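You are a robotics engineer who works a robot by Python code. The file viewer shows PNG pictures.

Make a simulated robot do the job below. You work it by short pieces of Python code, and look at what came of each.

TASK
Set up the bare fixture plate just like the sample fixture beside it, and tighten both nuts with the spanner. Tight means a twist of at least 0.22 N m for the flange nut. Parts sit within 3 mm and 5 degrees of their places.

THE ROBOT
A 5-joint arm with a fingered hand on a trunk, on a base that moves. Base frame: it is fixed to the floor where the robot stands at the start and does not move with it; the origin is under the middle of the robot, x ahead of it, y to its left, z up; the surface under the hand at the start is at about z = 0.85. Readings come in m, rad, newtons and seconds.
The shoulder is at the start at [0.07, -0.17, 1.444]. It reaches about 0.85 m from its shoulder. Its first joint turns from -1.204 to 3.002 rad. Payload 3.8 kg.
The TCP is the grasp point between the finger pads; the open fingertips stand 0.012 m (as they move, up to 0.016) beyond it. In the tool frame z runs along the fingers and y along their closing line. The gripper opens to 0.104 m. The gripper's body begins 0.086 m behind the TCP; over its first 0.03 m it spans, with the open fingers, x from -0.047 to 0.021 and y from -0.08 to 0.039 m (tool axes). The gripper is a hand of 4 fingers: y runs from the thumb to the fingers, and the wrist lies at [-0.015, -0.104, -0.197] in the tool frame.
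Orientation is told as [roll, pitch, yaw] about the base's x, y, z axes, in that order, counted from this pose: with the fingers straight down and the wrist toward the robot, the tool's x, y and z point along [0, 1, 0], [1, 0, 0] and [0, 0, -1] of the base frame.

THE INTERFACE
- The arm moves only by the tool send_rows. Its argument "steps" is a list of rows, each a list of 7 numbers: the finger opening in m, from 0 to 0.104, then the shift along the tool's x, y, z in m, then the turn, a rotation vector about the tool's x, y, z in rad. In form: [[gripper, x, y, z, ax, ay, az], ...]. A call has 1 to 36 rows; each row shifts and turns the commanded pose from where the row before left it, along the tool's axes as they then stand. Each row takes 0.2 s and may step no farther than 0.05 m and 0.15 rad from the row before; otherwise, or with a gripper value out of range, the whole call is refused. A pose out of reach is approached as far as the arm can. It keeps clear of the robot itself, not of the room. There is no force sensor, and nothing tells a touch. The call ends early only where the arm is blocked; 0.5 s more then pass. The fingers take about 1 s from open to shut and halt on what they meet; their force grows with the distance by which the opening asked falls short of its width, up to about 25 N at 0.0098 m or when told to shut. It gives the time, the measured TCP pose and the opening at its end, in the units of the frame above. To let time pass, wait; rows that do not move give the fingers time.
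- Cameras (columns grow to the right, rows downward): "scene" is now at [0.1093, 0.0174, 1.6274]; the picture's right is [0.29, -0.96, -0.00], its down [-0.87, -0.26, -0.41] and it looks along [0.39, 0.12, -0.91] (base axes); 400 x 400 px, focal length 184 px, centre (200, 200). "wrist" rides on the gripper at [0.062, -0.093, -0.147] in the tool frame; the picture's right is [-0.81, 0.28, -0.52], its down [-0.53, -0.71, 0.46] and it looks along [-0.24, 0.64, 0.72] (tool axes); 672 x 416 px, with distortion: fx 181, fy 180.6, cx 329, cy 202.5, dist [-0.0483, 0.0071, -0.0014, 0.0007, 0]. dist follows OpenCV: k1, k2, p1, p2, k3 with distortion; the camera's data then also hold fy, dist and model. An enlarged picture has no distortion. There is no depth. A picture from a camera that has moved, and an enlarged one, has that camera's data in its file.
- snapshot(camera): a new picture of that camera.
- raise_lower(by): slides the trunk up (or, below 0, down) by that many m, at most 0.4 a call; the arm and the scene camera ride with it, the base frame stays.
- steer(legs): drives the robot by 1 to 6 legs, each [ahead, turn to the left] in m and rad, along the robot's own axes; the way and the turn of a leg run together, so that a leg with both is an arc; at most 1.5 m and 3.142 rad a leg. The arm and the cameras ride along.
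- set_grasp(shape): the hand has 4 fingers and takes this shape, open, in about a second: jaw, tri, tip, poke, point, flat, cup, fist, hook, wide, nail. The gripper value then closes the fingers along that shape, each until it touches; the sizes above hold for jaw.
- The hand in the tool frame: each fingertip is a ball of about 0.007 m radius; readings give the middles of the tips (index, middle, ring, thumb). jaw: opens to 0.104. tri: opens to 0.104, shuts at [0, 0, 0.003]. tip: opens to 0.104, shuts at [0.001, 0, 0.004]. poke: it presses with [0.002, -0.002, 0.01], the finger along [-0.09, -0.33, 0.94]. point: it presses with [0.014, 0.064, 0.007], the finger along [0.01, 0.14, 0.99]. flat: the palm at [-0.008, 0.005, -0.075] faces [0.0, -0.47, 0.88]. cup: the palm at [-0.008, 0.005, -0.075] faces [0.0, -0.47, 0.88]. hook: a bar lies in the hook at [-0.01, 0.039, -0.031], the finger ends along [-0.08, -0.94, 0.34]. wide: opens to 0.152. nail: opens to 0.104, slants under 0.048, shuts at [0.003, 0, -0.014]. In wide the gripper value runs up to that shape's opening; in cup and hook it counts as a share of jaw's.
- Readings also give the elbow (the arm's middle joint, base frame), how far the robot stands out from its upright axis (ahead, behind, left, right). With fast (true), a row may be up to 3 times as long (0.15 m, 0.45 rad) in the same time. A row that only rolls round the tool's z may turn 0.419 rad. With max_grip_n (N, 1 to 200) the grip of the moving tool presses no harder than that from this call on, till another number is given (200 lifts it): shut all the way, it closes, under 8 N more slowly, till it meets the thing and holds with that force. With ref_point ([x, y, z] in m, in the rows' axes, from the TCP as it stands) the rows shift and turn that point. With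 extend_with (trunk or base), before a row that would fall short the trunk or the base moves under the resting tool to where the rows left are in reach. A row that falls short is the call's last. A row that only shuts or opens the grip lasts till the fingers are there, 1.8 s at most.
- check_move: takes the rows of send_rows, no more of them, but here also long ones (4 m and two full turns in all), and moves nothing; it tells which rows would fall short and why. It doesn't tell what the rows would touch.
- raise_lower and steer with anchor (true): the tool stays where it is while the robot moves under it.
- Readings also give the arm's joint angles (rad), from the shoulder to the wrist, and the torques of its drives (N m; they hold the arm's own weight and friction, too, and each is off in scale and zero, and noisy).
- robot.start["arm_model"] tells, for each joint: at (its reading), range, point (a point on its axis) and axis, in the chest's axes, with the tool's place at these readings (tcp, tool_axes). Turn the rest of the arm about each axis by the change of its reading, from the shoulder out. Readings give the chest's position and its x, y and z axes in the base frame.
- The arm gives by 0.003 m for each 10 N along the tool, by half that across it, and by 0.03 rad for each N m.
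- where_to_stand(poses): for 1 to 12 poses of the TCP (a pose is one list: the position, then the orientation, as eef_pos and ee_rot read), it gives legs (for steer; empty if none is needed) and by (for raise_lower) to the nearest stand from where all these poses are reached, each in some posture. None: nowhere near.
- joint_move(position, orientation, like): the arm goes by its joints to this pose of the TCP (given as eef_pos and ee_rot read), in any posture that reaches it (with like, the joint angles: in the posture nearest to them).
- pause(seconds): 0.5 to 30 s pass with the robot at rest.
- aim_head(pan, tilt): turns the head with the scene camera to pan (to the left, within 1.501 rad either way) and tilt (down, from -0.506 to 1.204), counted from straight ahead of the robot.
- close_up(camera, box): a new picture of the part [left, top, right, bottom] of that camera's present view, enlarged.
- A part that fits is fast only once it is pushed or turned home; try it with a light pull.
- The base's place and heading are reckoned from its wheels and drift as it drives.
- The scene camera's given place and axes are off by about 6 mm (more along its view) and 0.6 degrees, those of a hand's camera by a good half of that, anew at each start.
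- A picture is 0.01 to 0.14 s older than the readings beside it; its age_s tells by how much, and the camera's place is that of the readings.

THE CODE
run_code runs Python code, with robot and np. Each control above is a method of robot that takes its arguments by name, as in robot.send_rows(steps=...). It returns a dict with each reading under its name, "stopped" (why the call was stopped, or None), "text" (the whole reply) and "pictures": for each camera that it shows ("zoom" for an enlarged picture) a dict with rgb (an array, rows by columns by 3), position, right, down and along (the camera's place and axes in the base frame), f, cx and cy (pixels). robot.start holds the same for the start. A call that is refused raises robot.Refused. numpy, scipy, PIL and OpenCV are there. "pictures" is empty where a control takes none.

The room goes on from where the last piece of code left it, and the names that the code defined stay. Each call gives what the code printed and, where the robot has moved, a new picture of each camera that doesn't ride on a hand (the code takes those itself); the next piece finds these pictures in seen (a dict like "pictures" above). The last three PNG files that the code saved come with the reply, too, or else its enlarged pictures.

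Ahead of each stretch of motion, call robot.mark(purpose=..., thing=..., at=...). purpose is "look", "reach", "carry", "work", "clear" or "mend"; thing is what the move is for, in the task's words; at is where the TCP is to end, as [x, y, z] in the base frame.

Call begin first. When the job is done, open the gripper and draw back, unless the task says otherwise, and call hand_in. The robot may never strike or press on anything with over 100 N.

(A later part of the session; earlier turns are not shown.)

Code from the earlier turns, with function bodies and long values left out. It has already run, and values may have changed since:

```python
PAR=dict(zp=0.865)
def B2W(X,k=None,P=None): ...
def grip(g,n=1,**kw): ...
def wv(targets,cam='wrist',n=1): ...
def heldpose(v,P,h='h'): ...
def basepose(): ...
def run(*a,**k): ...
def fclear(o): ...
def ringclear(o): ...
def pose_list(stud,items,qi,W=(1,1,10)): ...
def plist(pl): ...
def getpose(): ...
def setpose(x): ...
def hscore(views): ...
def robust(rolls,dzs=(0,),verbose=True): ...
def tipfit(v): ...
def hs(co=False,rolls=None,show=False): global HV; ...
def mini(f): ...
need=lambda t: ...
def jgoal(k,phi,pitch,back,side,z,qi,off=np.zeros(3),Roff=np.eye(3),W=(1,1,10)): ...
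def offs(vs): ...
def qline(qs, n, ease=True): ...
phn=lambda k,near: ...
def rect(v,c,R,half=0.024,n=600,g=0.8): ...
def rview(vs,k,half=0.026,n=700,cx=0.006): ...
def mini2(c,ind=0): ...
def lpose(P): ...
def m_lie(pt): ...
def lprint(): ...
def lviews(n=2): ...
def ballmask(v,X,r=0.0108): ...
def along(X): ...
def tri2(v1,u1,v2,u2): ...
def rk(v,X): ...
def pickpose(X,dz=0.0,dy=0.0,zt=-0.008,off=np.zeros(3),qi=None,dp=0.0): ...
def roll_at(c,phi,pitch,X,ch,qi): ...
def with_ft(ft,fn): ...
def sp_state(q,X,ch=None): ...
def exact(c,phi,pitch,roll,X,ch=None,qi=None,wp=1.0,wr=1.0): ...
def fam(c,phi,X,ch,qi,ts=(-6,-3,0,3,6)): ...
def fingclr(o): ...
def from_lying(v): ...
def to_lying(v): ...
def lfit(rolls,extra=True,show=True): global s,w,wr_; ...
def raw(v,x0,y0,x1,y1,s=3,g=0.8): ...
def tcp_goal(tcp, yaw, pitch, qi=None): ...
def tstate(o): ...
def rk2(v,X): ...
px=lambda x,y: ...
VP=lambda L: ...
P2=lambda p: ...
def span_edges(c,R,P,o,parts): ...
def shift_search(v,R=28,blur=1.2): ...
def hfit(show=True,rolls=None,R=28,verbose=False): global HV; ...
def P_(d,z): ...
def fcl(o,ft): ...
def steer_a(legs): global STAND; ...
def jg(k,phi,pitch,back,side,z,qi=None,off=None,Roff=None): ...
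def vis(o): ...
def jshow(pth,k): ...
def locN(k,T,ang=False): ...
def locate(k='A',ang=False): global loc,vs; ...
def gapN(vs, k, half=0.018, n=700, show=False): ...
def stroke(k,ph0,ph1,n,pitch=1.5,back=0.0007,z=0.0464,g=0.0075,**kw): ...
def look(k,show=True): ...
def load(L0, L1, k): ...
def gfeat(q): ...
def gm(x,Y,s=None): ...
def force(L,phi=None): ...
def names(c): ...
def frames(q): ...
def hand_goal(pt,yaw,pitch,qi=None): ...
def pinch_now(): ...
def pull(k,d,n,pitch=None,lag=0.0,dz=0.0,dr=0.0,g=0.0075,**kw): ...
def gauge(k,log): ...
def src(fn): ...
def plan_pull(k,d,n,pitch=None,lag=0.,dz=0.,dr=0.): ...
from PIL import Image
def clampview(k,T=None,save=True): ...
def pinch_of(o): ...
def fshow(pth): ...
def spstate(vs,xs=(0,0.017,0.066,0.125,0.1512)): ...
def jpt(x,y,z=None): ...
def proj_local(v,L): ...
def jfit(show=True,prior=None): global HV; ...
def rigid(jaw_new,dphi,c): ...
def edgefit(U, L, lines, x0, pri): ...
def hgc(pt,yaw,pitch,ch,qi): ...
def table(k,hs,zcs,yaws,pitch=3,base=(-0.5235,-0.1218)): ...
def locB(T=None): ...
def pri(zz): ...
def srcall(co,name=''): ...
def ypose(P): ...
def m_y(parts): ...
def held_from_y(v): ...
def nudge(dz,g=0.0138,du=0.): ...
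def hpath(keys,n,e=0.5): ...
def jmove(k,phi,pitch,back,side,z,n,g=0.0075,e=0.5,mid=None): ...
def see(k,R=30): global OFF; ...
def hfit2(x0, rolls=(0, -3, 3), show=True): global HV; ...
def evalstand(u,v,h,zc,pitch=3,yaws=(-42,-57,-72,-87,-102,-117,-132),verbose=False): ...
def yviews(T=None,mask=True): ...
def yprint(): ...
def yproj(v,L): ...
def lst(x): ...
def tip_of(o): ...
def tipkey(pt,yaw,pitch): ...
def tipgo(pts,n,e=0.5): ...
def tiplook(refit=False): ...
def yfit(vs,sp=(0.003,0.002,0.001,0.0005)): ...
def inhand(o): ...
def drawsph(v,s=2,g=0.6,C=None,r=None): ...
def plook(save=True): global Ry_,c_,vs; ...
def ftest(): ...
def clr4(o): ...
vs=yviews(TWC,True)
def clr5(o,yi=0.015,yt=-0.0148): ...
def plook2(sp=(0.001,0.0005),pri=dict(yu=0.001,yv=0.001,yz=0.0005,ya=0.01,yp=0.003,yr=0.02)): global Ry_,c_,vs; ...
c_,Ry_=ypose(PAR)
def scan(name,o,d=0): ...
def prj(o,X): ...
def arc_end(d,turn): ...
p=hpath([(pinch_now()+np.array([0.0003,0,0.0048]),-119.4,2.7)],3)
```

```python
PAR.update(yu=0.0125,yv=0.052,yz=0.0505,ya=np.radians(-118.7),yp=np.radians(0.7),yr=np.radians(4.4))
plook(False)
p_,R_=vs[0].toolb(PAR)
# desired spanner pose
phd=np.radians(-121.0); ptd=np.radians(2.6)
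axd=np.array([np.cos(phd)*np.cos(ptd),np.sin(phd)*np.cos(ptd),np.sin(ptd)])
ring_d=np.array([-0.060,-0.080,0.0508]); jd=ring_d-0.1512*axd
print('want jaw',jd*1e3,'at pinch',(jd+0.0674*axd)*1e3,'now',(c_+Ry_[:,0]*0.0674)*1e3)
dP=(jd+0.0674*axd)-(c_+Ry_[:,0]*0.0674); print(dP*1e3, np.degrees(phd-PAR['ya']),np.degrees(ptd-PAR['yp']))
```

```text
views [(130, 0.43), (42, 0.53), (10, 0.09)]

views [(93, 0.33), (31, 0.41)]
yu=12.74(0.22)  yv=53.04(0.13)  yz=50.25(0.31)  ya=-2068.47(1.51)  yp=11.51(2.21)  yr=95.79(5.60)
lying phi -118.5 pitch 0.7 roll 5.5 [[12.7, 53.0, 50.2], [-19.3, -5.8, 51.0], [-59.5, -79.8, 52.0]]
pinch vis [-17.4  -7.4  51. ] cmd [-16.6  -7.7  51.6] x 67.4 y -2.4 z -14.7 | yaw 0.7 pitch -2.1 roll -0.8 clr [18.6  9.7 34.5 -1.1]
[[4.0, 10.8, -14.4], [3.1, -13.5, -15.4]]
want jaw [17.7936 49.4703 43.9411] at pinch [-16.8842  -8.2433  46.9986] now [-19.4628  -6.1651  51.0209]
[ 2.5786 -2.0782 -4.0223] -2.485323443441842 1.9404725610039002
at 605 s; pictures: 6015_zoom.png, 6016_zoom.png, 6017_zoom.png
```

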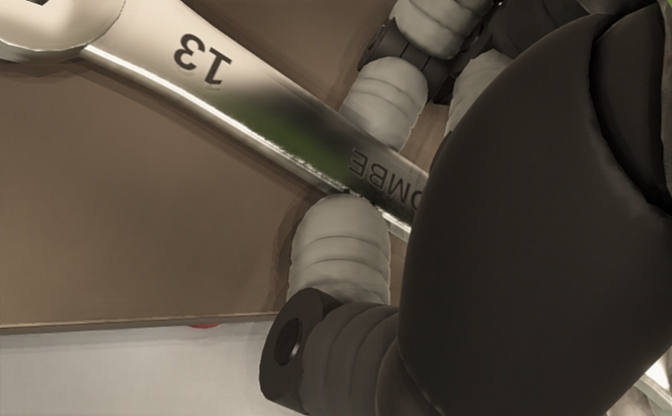

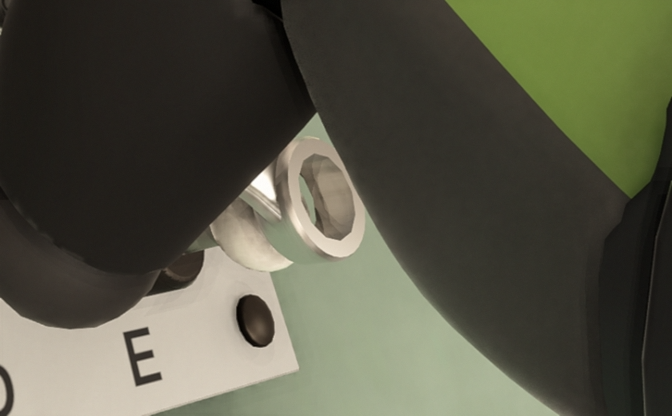

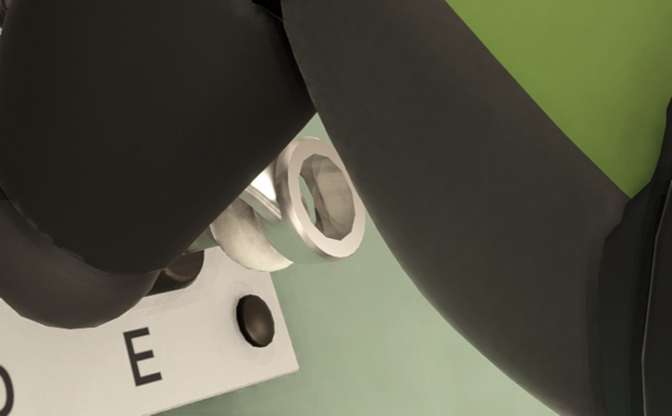

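```python
robot.mark(purpose='mend',thing='spanner: pinch it a little higher',at=B2W(np.array([-0.016,-0.014,0.034])).tolist())
p=hpath([(pinch_now()+np.array([0.0023,-0.0019,-0.0034]),-121.8,3.8)],3)
run(p,0.0075)
grip(0.018)
PAR.update(yu=0.0175,yv=0.0496,yz=0.0436,ya=np.radians(-120.9),yp=np.radians(2.6),yr=0)
plook()
```

```text
t 605.5 bench mm [-15.6 -12.9  34.3] err mm [-0.5  0.7  0.3] rot err [-1.  4.  1.] yaw -31.5 tilt 6.6 open 0.0092 chest z 1.4566 tq [0.07, 8.28, 2.68, -0.32, 0.11]
t 606.8 bench mm [-15.7 -12.7  34.4] err mm [-0.6  0.9  0.6] rot err [-1.  4.  1.] yaw -31.5 tilt 6.6 open 0.018 chest z 1.4566 tq [-0.48, 8.9, 2.89, -0.4, 0.06]
tips [[3.3, 16.0, -13.1], [-9.5, -4.2, -47.5], [-25.1, -6.8, -56.1], [3.4, -17.1, -14.5]]
views [(129, 0.36), (44, 0.55), (9, 0.15)]

views [(93, 0.3), (24, 0.66)]
yu=16.36(0.21)  yv=50.38(0.14)  yz=43.67(0.31)  ya=-2101.33(1.57)  yp=43.91(2.22)  yr=13.29(4.94)
lying phi -120.4 pitch 2.5 roll 0.8 [[16.4, 50.4, 43.7], [-17.5, -7.3, 46.6], [-60.1, -79.9, 50.3]]
pinch vis [-15.8  -8.8  48.1] cmd [-14.2  -9.6  48. ] x 67.4 y -2.3 z -13.3 | yaw 1.3 pitch -1.3 roll 4.6 clr [12.6  5.5 32.4 -5.3]
[[3.3, 16.0, -13.1], [3.4, -17.1, -14.5]]
at 607 s; pictures: scene, m.png
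```

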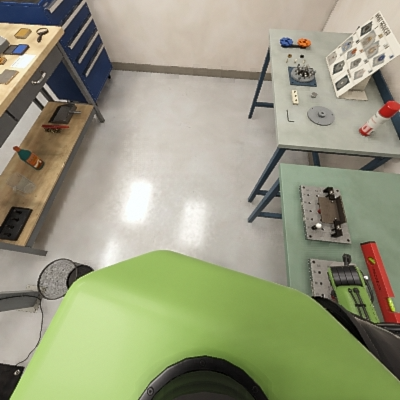

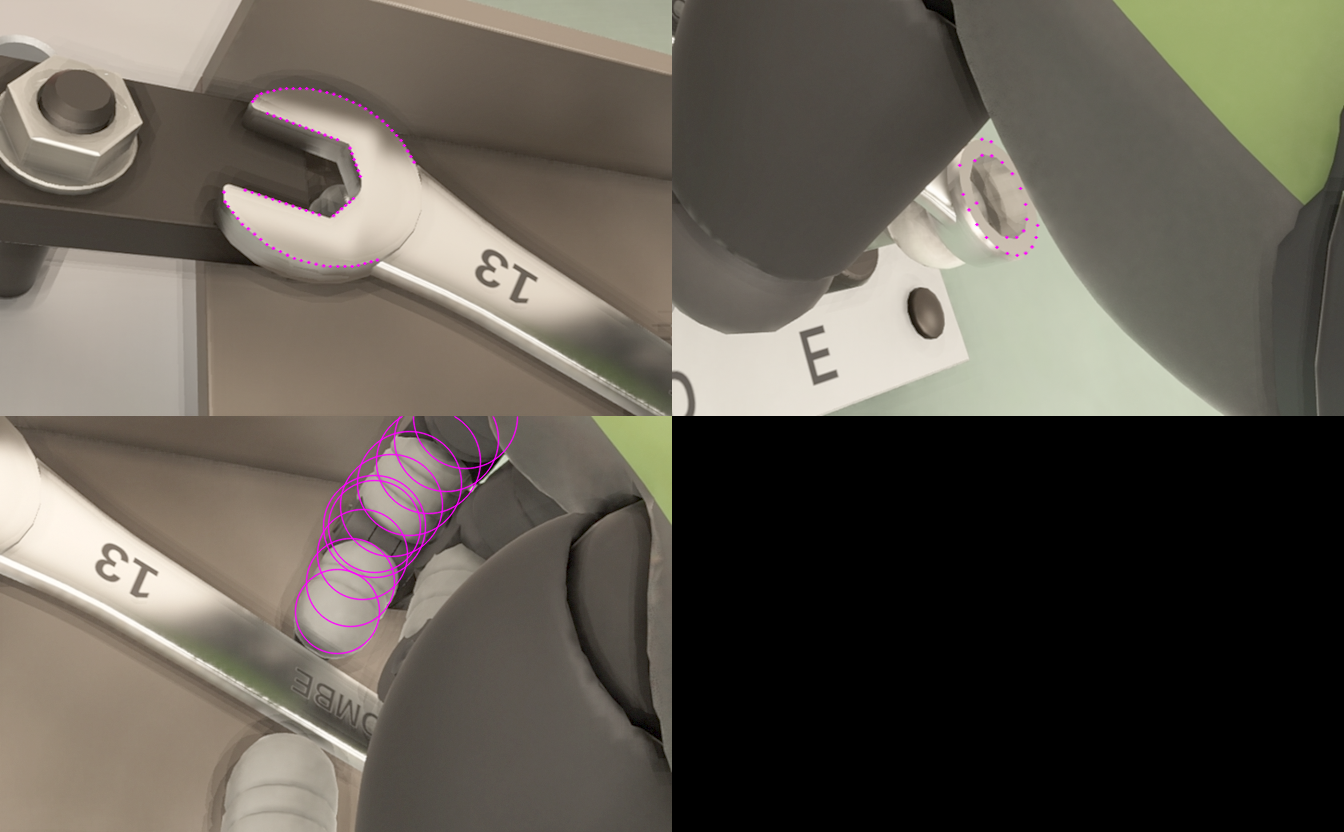

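```python
held_from_y(vs[0])
hfit(True,(0,),16,True)
x_=getpose()
if -0.0137<x_[2]<-0.0130:
    grip(0.0075,max_grip_n=3)
    hfit(True,(0,-2),20,True)
```

```text
1.60 [ -0.6  -2.3 -13.2  -1.3   1.3   4.7]
   jaw [ 70.36  -3.86 -14.79] pinch [ -0.6   -2.27 -13.16] yaw -1.28 pitch 1.32 roll 4.66
   score 1.60 opening 0.018 [[3.3, 16.0, -13.1], [3.4, -17.1, -14.5]]
t 607.9 bench mm [-15.7 -12.7  34.2] err mm [-0.6  0.9  0.4] rot err [-1.  4.  1.] yaw -31.5 tilt 6.6 open 0.0117 chest z 1.4566 tq [-0.27, 8.42, 2.91, -0.47, 0.05]
tips [[2.8, 11.9, -13.7], [-8.3, -3.6, -51.7], [-24.7, -7.4, -59.0], [2.3, -13.9, -16.1]]
   1.61 [ -0.6  -2.1 -13.4  -1.    1.4   4. ]
   1.61 [ -0.6  -2.1 -13.4  -1.    1.4   4. ]
   jaw [ 70.39  -3.33 -15.05] pinch [ -0.58  -2.08 -13.36] yaw -1.01 pitch 1.37 roll 3.97
   score 1.61 opening 0.0117 [[2.8, 11.9, -13.7], [2.3, -13.9, -16.1]]
at 608 s; pictures: scene, a.png
```

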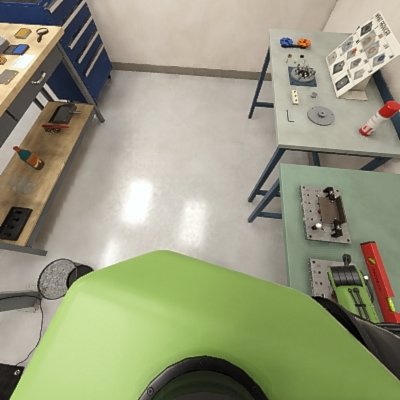

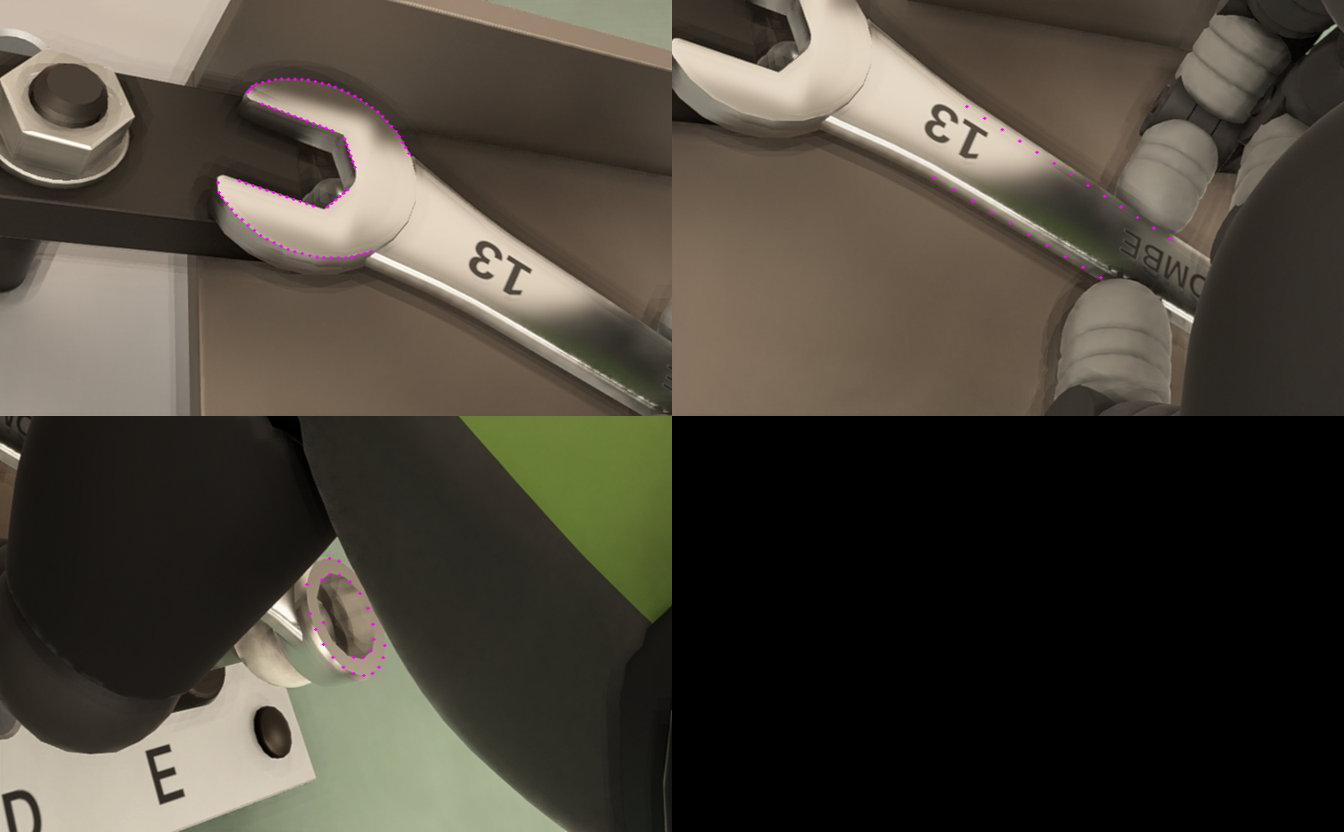

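```python
robot.mark(purpose='carry',thing='spanner to the second flange nut',at=B2W(np.array([0.071,-0.126,0.046])).tolist())
p=hpath([(pinch_now()+np.array([0.0,0,0.007]),-121.5,3.8)],3)
run(p,0.0075)
hfit(True,(0,-2,2),24,True)
```

```text
t 609.0 bench mm [-14.3 -13.1  41.7] err mm [0.6 0.6 0.8] rot err [-1.  3.  1.] yaw -31.2 tilt 7.1 open 0.0102 chest z 1.4566 tq [-0.6, 9.14, 3.04, -0.39, 0.05]
   1.42 [ -0.6  -1.8 -12.7  -0.9   3.    6.2]
   1.43 [ -0.6  -1.8 -12.7  -0.9   3.    6.1]
   2.73 [ -0.9  -2.8 -13.8  -1.6   3.9   5.5]
   jaw [ 70.28  -2.92 -16.42] pinch [ -0.61  -1.84 -12.7 ] yaw -0.87 pitch 3.00 roll 6.15
   score 1.42 opening 0.0102 [[3.3, 12.7, -13.7], [3.2, -13.1, -15.8]]
at 609 s; pictures: scene, a.png
```

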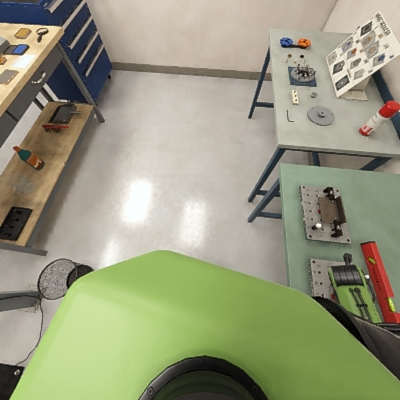

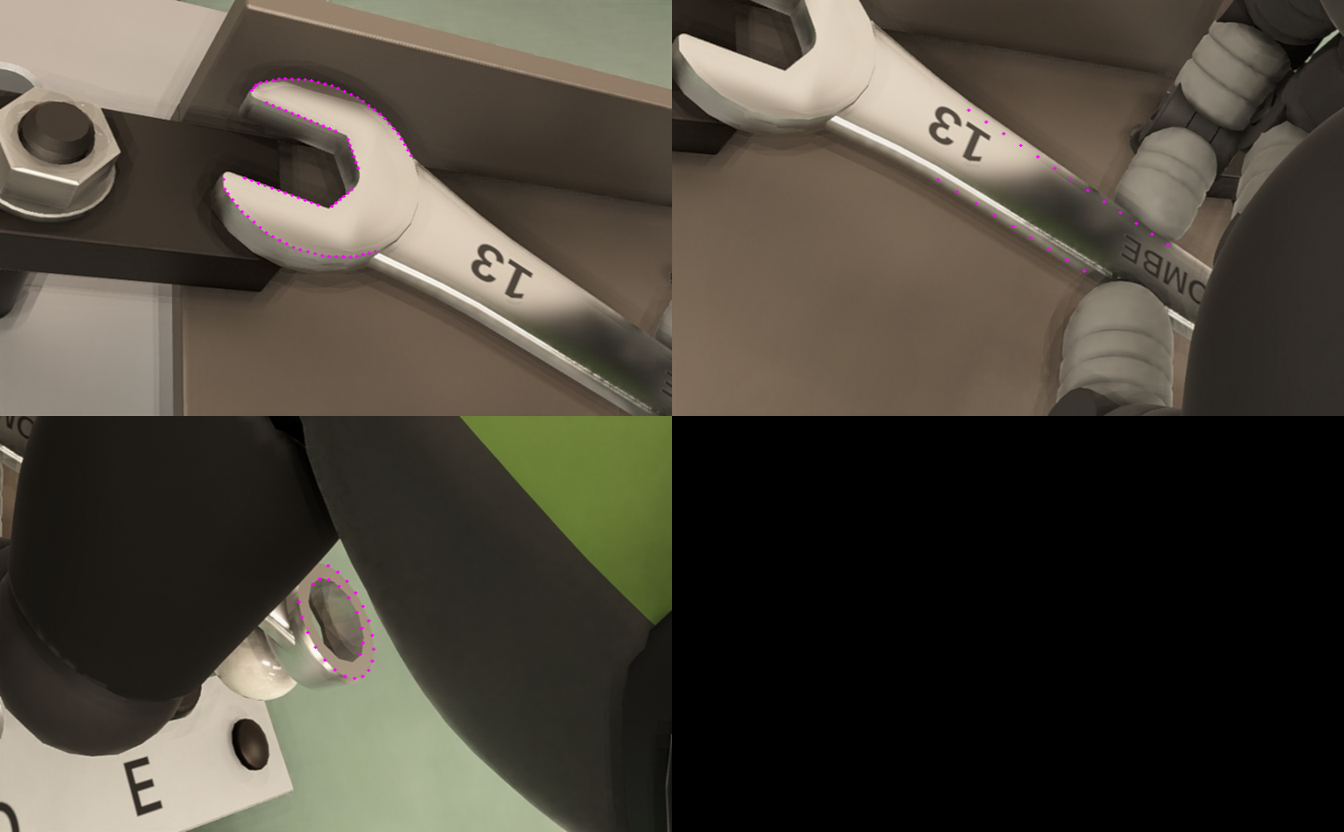

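```python
p=hpath([(pinch_now()+np.array([0.0,-0.001,0.016]),-120.5,3.8)],4)
run(p,0.0075)
hfit(True,(0,-2,2),24,True)
```

```text
t 610.1 bench mm [-14.2 -15.1  57.1] err mm [ 0.5 -0.1  0.1] rot err [-1.  3. -3.] yaw -30.4 tilt 8.1 open 0.0102 chest z 1.4566 tq [-0.85, 8.88, 2.95, -0.5, 0.12]
   1.52 [ -0.6  -1.9 -12.6  -0.8   4.6   6.1]
   1.52 [ -0.6  -1.9 -12.6  -0.8   4.6   6.1]
   1.52 [ -0.6  -1.9 -12.6  -0.8   4.6   6.1]
   jaw [ 70.13  -2.83 -18.35] pinch [ -0.63  -1.86 -12.6 ] yaw -0.79 pitch 4.64 roll 6.09
   score 1.52 opening 0.0102 [[3.3, 12.7, -13.7], [3.2, -13.1, -15.8]]
at 610 s; pictures: scene, a.png
```

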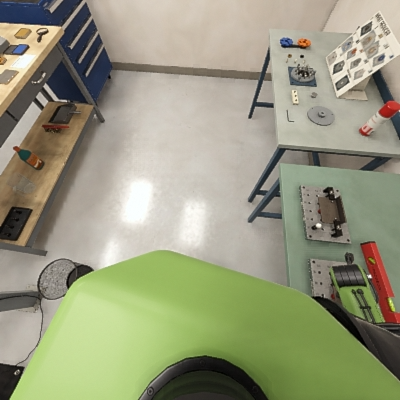

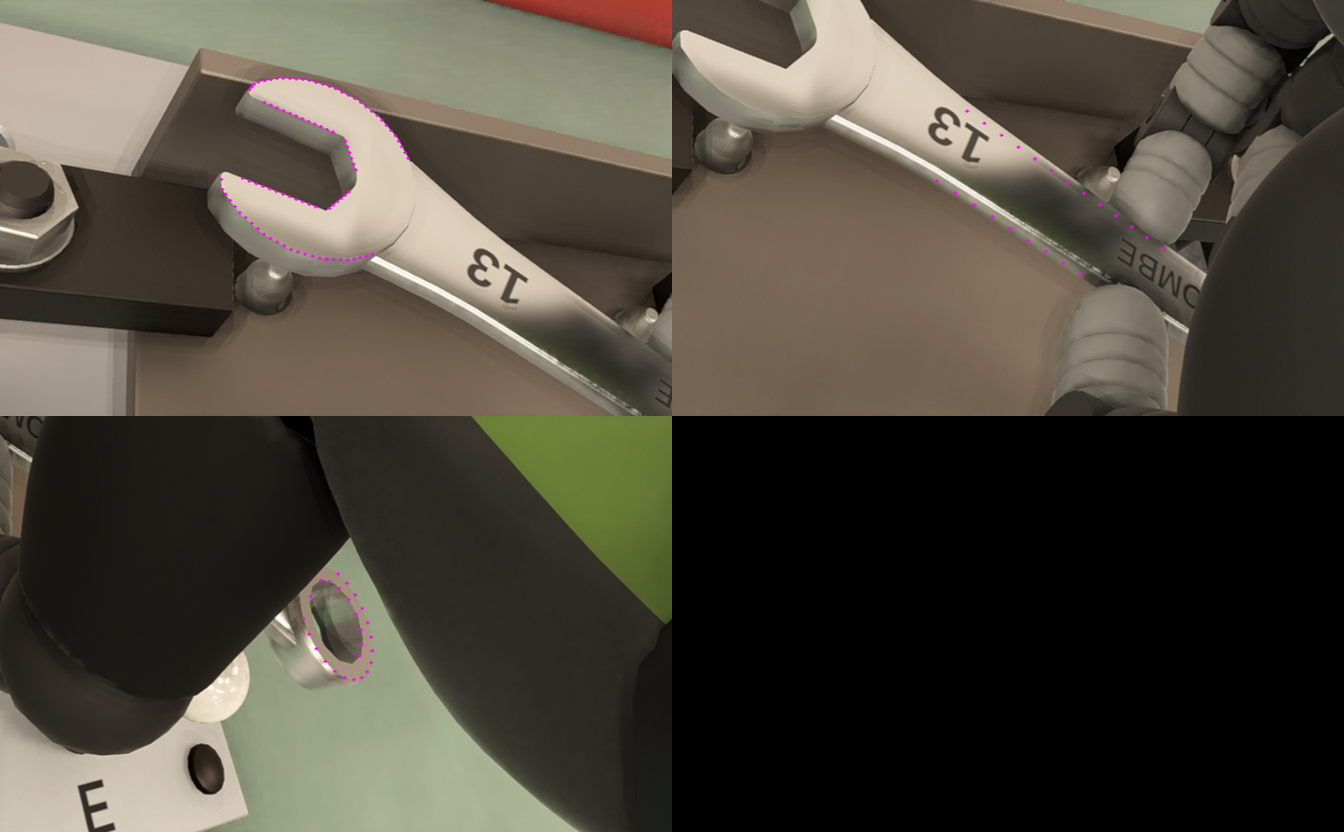

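```python
def y_from_held():
    v=wv([(pinch_now(),0.03,['sholes'])],'wrist')[0]
    c,R=heldpose(v,PAR)
    PAR.update(yu=c[0],yv=c[1],yz=c[2],ya=np.arctan2(R[1,0],R[0,0]),yp=np.arcsin(R[2,0]),yr=np.arcsin(R[2,1]))
y_from_held();yprint()
plook(False)
phd=np.radians(-120.8); ptd=np.radians(2.6)
axd=np.array([np.cos(phd)*np.cos(ptd),np.sin(phd)*np.cos(ptd),np.sin(ptd)])
ring_d=np.array([-0.060,-0.080,0.0504]); jd=ring_d-0.1512*axd
dP=(jd+0.0673*axd)-(c_+Ry_[:,0]*0.0673); print(dP*1e3, np.degrees(phd-PAR['ya']),np.degrees(ptd-PAR['yp']))
Image.new('RGB',(8,8)).save('m.png')
```

```text
lying phi -119.3 pitch -0.6 roll 0.9 [[16.6, 48.7, 69.4], [-16.2, -9.7, 68.7], [-57.4, -83.1, 67.7]]
views [(132, 0.44), (40, 0.49), (11, 0.18)]

views [(92, 0.38), (24, 0.33)]
yu=15.42(0.24)  yv=49.86(0.15)  yz=70.13(0.31)  ya=-2083.53(1.80)  yp=-11.85(1.99)  yr=21.88(4.45)
lying phi -119.4 pitch -0.7 roll 1.3 [[15.4, 49.9, 70.1], [-17.4, -8.5, 69.3], [-58.7, -81.9, 68.3]]
pinch vis [-16.1  -9.6  71.2] cmd [-14.4 -10.7  71.4] x 67.4 y -1.9 z -12.9 | yaw 0.8 pitch -4.6 roll 6.0 clr [25.  30.  50.1 17.9]
[[3.3, 12.7, -13.7], [3.2, -13.1, -15.8]]
[  0.5049   0.7791 -22.7418] -1.4224232588012524 3.2788307483102797
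at 610 s; pictures: m.png
```

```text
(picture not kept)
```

```python
robot.mark(purpose='mend',thing='spanner: pinch it at its balance point',at=B2W(np.array([-0.016,-0.014,0.034])).tolist())
p=hpath([(pinch_now()+np.array([0.0005,0.0008,-0.0218]),-121.7,3.8)],6,0.7)
run(p,0.0075)
PAR.update(yu=0.0172,yv=0.0498,yz=0.0445,ya=np.radians(-120.7),yp=np.radians(2.2),yr=-0.01)
plook()
```

```text
t 611.6 bench mm [-13.1 -14.3  35.3] err mm [ 1.7 -0.3 -0.1] rot err [0. 3. 2.] yaw -31.4 tilt 6.7 open 0.0099 chest z 1.4566 tq [-0.47, 8.45, 3.12, -0.38, 0.12]
views [(126, 0.47), (40, 0.48), (7, 0.24)]

views [(93, 0.37), (15, 0.78)]
yu=18.80(0.25)  yv=49.03(0.17)  yz=43.48(0.36)  ya=-2119.37(1.91)  yp=47.42(2.38)  yr=2.09(5.21)
lying phi -121.4 pitch 2.7 roll 0.1 [[18.8, 49.0, 43.5], [-16.1, -8.1, 46.7], [-60.0, -79.8, 50.6]]
pinch vis [-14.3  -9.5  49.3] cmd [-13.9 -10.   49.4] x 67.4 y -2.5 z -12.1 | yaw 0.3 pitch -1.2 roll 5.6 clr [14.5  7.9 32.3 -3.1]
[[3.3, 12.7, -13.7], [3.0, -13.6, -15.4]]
at 612 s; pictures: scene, m.png
```

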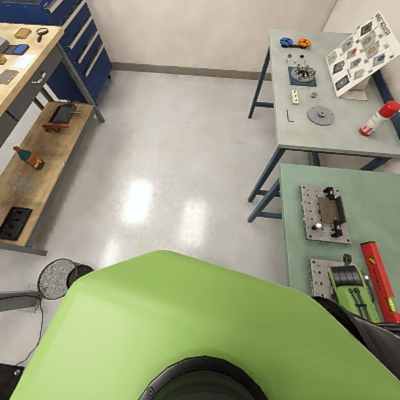

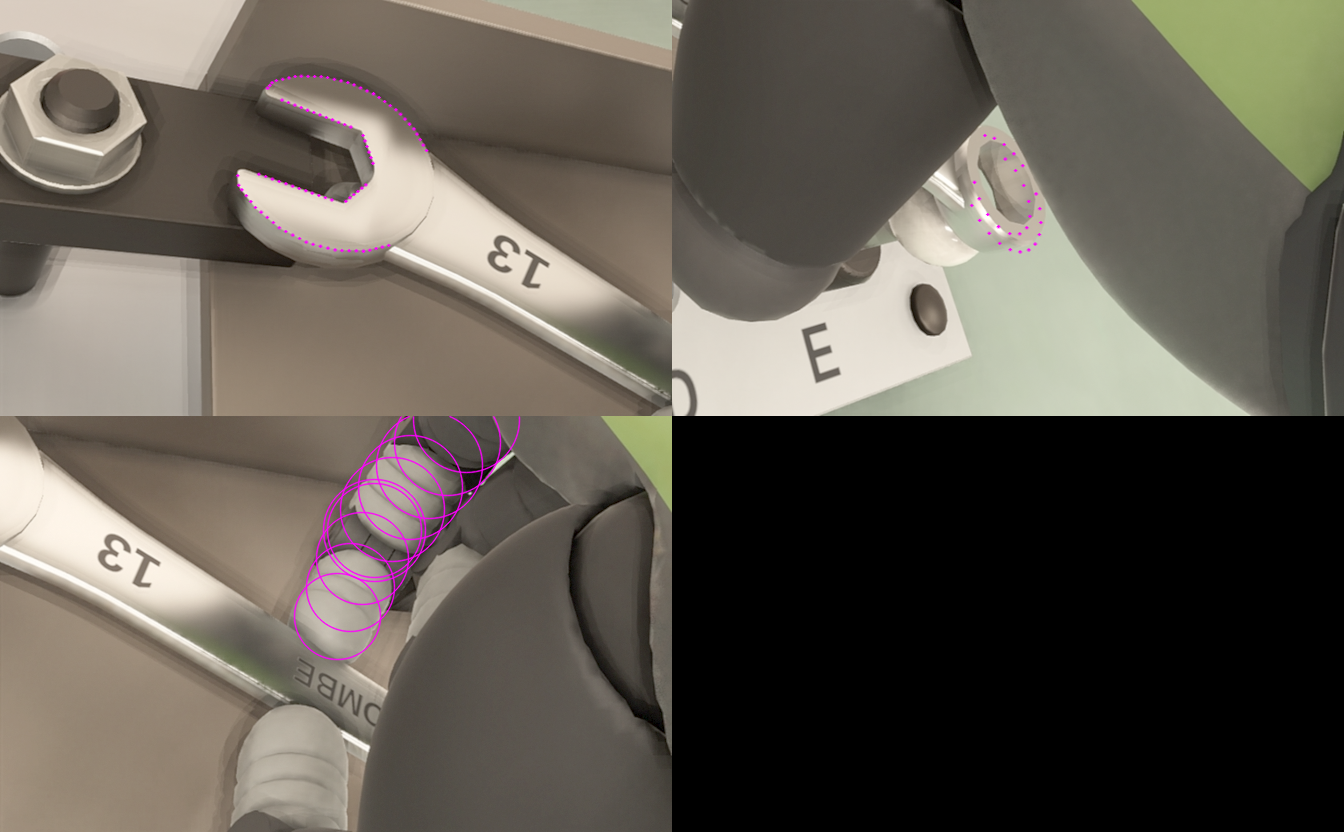

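```python
grip(0.018)
p=hpath([(pinch_now()+np.array([-0.0007,-0.0012,-0.0011]),-121.7,3.8)],1)
run(p,0.018)
setpose([0.0008,-0.002,-0.0133,-0.5,1.2,4.9])
hfit(True,(0,-2,2),20,True)
```

```text
t 612.8 bench mm [-15.5 -14.4  35.3] err mm [-0.8 -0.3  0.1] rot err [0. 3. 2.] yaw -31.4 tilt 6.7 open 0.0172 chest z 1.4566 tq [-0.54, 8.76, 2.95, -0.42, 0.07]
tips [[2.7, 16.4, -13.2], [-8.7, -4.5, -47.2], [-25.1, -7.5, -55.2], [2.9, -16.6, -15.3]]
t 613.4 bench mm [-15.6 -14.9  33.3] err mm [-0.2  0.4 -0.8] rot err [-1.  3.  0.] yaw -31.5 tilt 6.6 open 0.0172 chest z 1.4566 tq [-0.84, 8.2, 3.07, -0.37, 0.12]
   1.59 [  0.1  -1.8 -13.8  -0.4   1.5   5.5]
   1.60 [  0.1  -1.8 -13.8  -0.4   1.5   5.5]
   1.60 [  0.1  -1.8 -13.8  -0.4   1.5   5.5]
   jaw [ 71.09  -2.28 -15.64] pinch [  0.12  -1.79 -13.82] yaw -0.40 pitch 1.47 roll 5.49
   score 1.59 opening 0.0172 [[2.7, 16.4, -13.2], [2.9, -16.6, -15.3]]
at 613 s; pictures: scene, a.png
```

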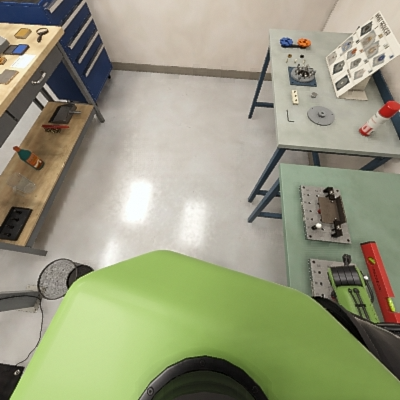

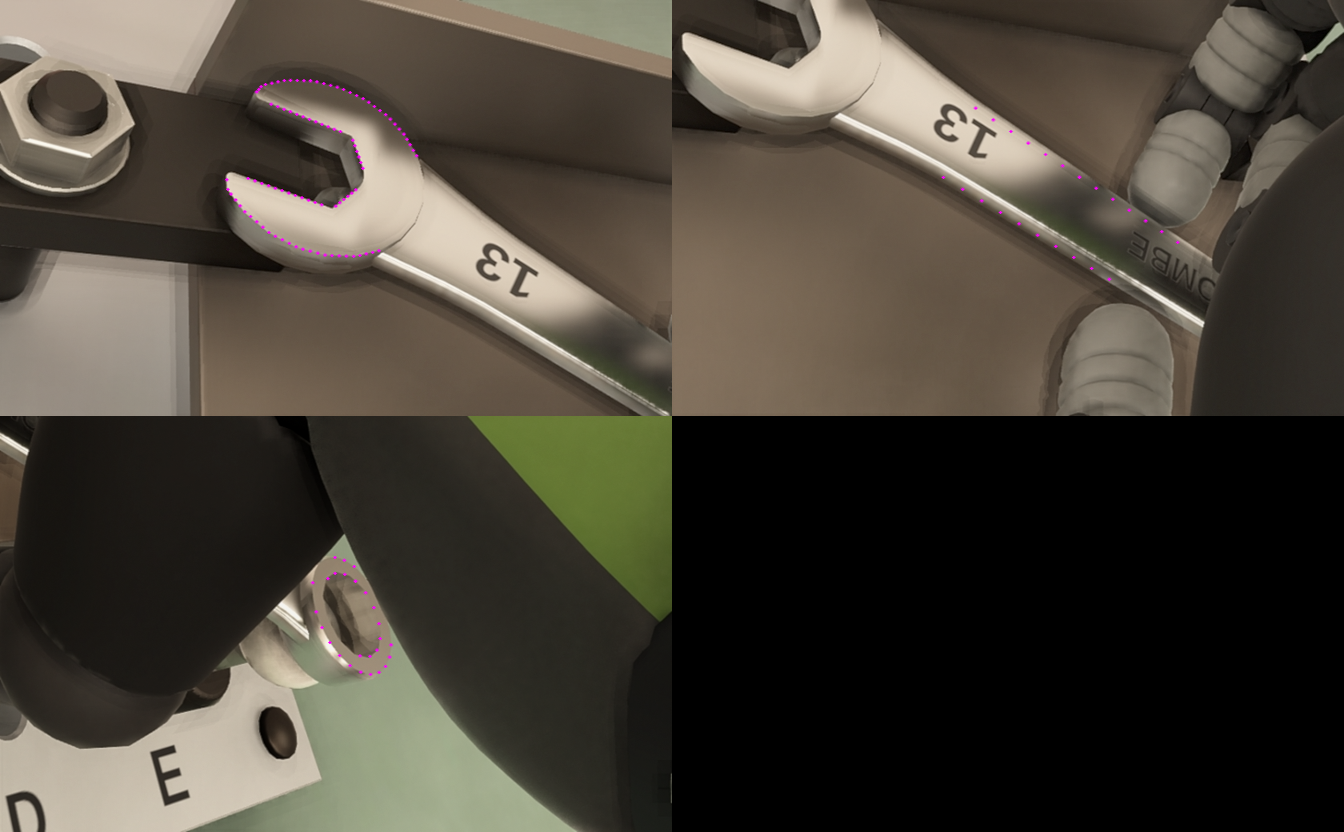

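```python
p=hpath([(pinch_now()+np.array([-0.00047,-0.00078,0.0002]),-121.7,3.8)],1)
run(p,0.018)
x_=getpose();x_[0]+=0.0009;setpose(x_)
hfit(True,(0,-2),16,True)
```

```text
t 614.1 bench mm [-16.6 -16.   33.9] err mm [-0.6 -0.  -0.5] rot err [-3.  2.  2.] yaw -31.4 tilt 6.8 open 0.0172 chest z 1.4566 tq [0.11, 8.6, 2.62, -0.31, 0.03]
   1.53 [  1.6  -1.8 -12.9  -0.4   1.4   5.5]
   1.53 [  1.6  -1.8 -12.9  -0.4   1.4   5.5]
   jaw [ 72.58  -2.25 -14.7 ] pinch [  1.6   -1.76 -12.92] yaw -0.39 pitch 1.44 roll 5.53
   score 1.53 opening 0.0172 [[2.7, 16.4, -13.2], [2.9, -16.6, -15.3]]
at 614 s; pictures: scene, a.png
```

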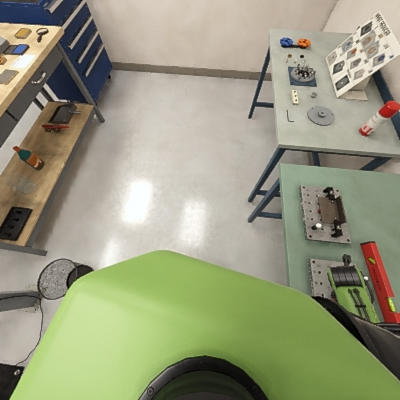

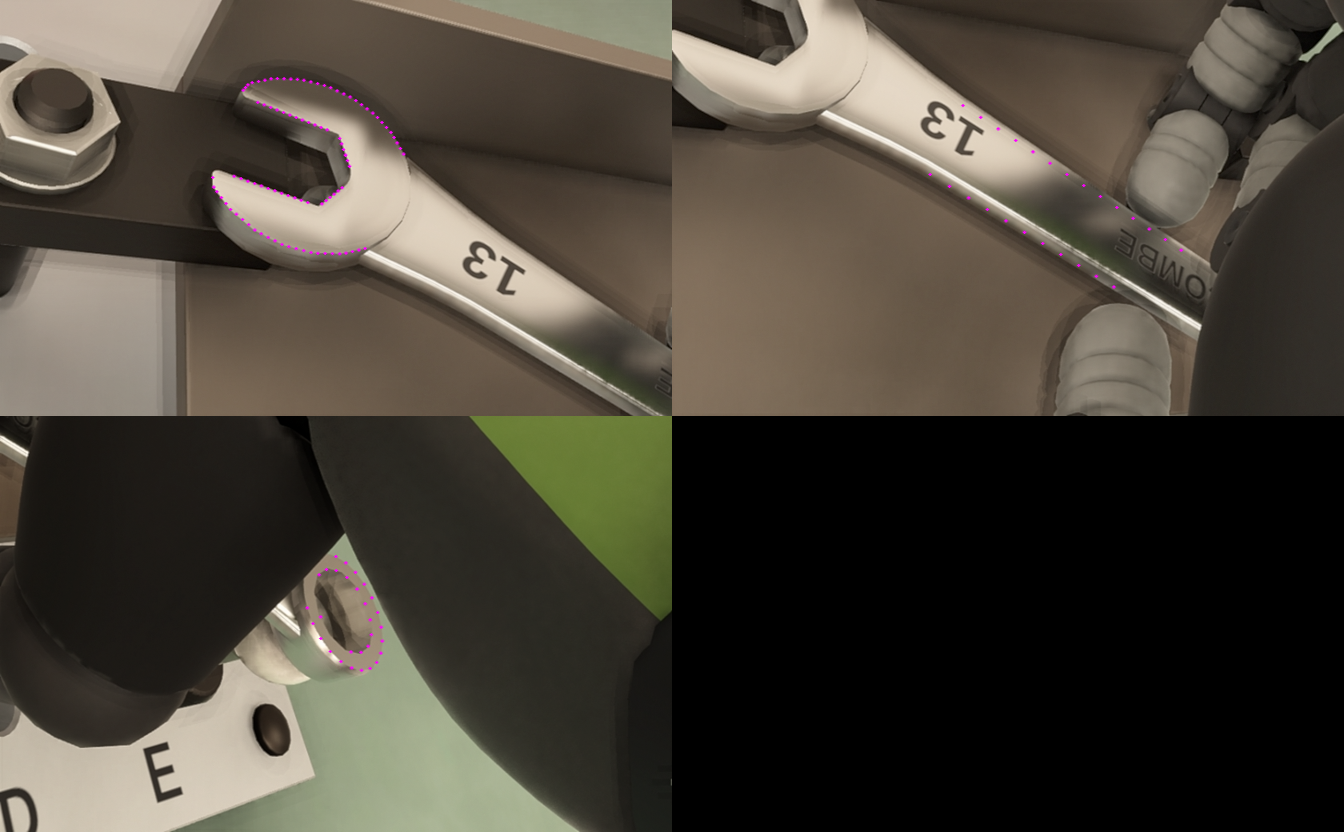

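```python
p=hpath([(pinch_now()+np.array([0.0002,0.00035,-0.0004]),-121.7,3.8)],1)
run(p,0.018)
x_=getpose();x_[0]-=0.0005;x_[2]-=0.0005;setpose(x_)
hfit(True,(0,-2),16,True)
```

```text
t 614.4 bench mm [-14.5 -15.2  33.3] err mm [ 1.3  0.5 -0.7] rot err [-3.  2.  2.] yaw -31.4 tilt 6.8 open 0.0172 chest z 1.4566 tq [-0.2, 7.98, 2.88, -0.4, 0.08]
   1.46 [  0.7  -2.  -13.6  -0.4   1.4   5.5]
   1.46 [  0.7  -2.  -13.6  -0.4   1.4   5.5]
   jaw [ 71.68  -2.47 -15.38] pinch [  0.71  -2.03 -13.59] yaw -0.36 pitch 1.45 roll 5.50
   score 1.46 opening 0.0172 [[2.7, 16.4, -13.2], [2.9, -16.6, -15.3]]
at 614 s; pictures: scene, a.png
```

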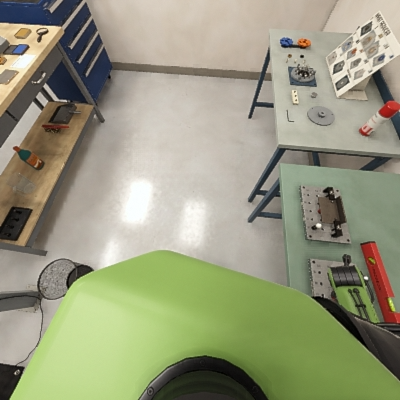

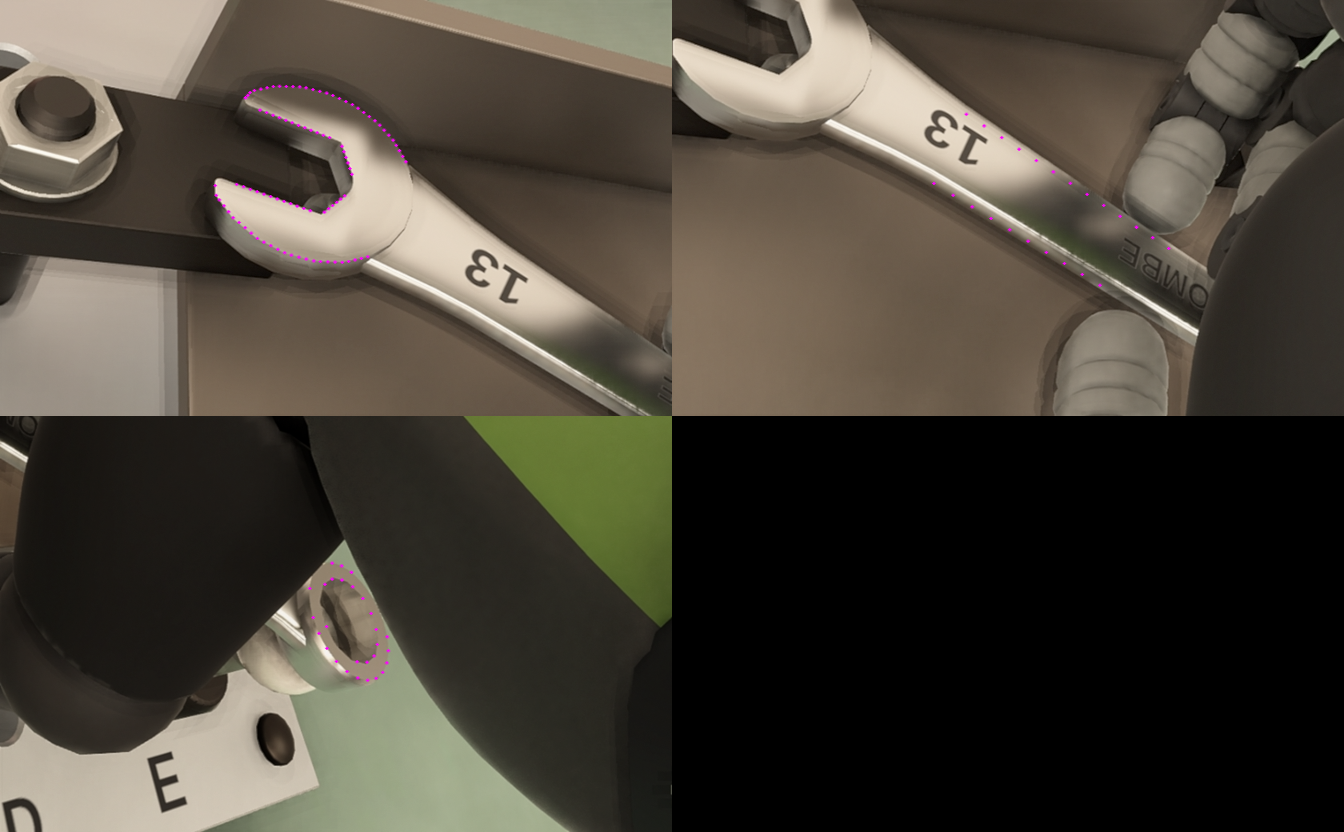

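```python
grip(0.0075,max_grip_n=3)
hfit(True,(0,-2),16,True)
x_=getpose()
if x_[5]>3.0 and -0.0141<x_[2]<-0.0132:
    robot.mark(purpose='carry',thing='spanner to the second flange nut',at=B2W(np.array([0.071,-0.126,0.046])).tolist())
    p=hpath([(pinch_now()+np.array([0.0,0,0.008]),-121.5,3.8)],3)
    run(p,0.0075)
    hfit(True,(0,-2,2),24,True)
```

```text
t 615.3 bench mm [-14.5 -15.2  33.1] err mm [ 1.3  0.6 -0.8] rot err [-3.  2.  2.] yaw -31.4 tilt 6.8 open 0.0119 chest z 1.4566 tq [-0.43, 8.46, 2.65, -0.43, 0.09]
tips [[4.5, 11.9, -14.2], [-8.9, -4.1, -51.0], [-25.4, -6.6, -59.5], [2.9, -13.9, -15.8]]
   1.46 [  1.   -1.8 -14.2  -0.4   1.3   3. ]
   1.46 [  1.   -1.8 -14.2  -0.4   1.3   3. ]
   jaw [ 71.97  -2.32 -15.79] pinch [  0.99  -1.82 -14.19] yaw -0.40 pitch 1.28 roll 3.05
   score 1.46 opening 0.0119 [[4.5, 11.9, -14.2], [2.9, -13.9, -15.8]]
at 615 s; pictures: scene, a.png
```

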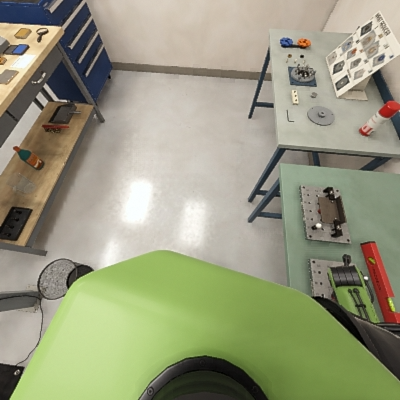

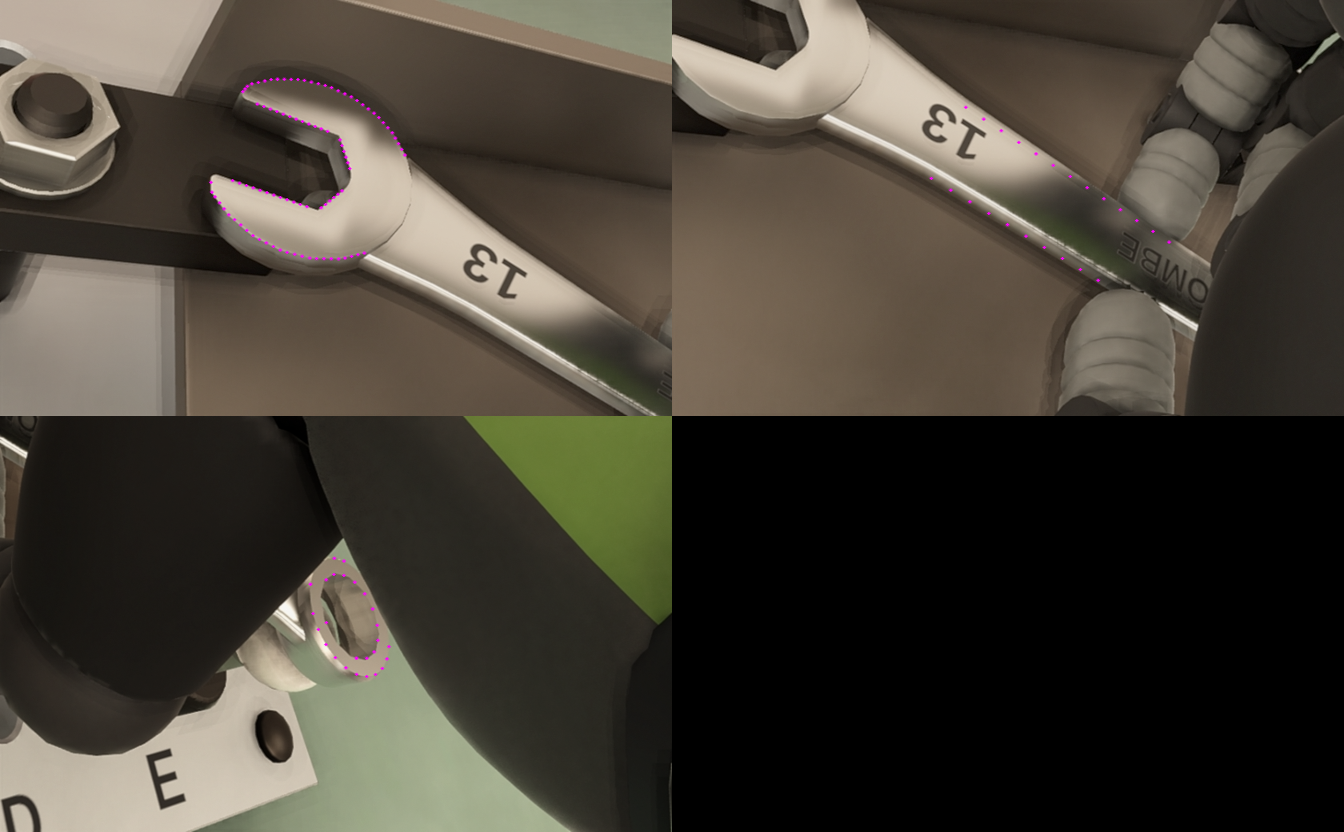

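```python
robot.mark(purpose='carry',thing='spanner to the second flange nut',at=B2W(np.array([0.071,-0.126,0.046])).tolist())
p=hpath([(pinch_now()+np.array([0.0,0,0.0075]),-121.5,3.8)],3)
run(p,0.0075)
hfit(True,(0,-2,2),24,True)
```

```text
t 616.3 bench mm [-15.5 -15.5  41.2] err mm [ 0.1  0.4 -0.3] rot err [ 5.  3. -2.] yaw -31.4 tilt 6.9 open 0.0101 chest z 1.4566 tq [-0.79, 9.19, 3.15, -0.55, 0.1]
   1.74 [  0.9  -1.7 -13.5  -2.    1.2   4.5]
   1.74 [  0.9  -1.7 -13.5  -2.    1.2   4.5]
   1.74 [  0.9  -1.7 -13.5  -2.    1.2   4.5]
   jaw [ 71.86  -4.21 -14.92] pinch [  0.91  -1.74 -13.46] yaw -2.00 pitch 1.17 roll 4.48
   score 1.74 opening 0.0101 [[2.5, 12.4, -12.9], [3.4, -13.7, -15.2]]
at 616 s; pictures: scene, a.png
```

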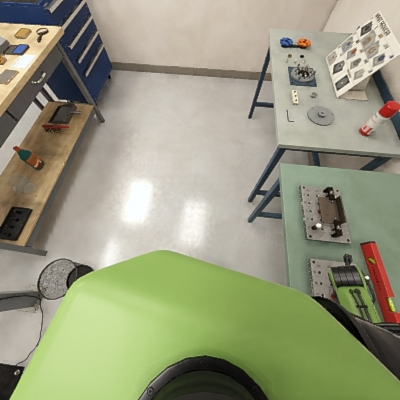

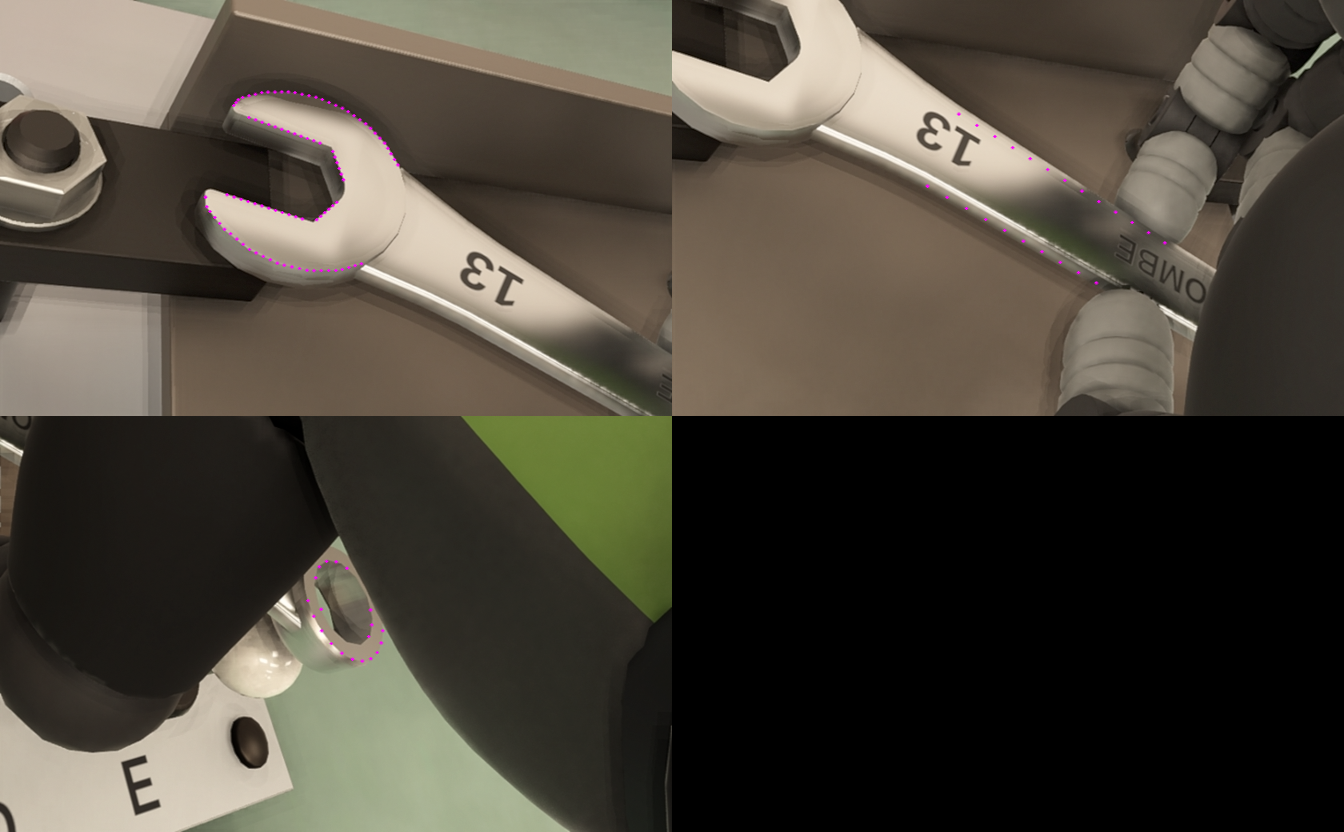

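```python
p=hpath([(np.r_[pinch_now()[:2]+[0,-0.001],0.074],-120.5,2.0)],4)
run(p,0.0075)
hfit(True,(0,-2,2),24,True)
```

```text
t 617.5 bench mm [-14.8 -17.4  59.3] err mm [ 0.2 -0.9 -0.5] rot err [-0.  2. -3.] yaw -30.5 tilt 7.4 open 0.0101 chest z 1.4566 tq [-0.75, 8.88, 2.79, -0.39, 0.11]
   1.68 [  0.9  -1.7 -13.4  -1.9  -0.2   4.3]
   1.68 [  0.9  -1.7 -13.4  -1.9  -0.2   4.3]
   1.69 [  0.9  -1.7 -13.4  -1.9  -0.2   4.3]
   jaw [ 71.88  -4.07 -13.19] pinch [  0.92  -1.72 -13.44] yaw -1.89 pitch -0.19 roll 4.33
   score 1.68 opening 0.0101 [[2.5, 12.4, -12.9], [3.4, -13.7, -15.2]]
at 618 s; pictures: scene, a.png
```

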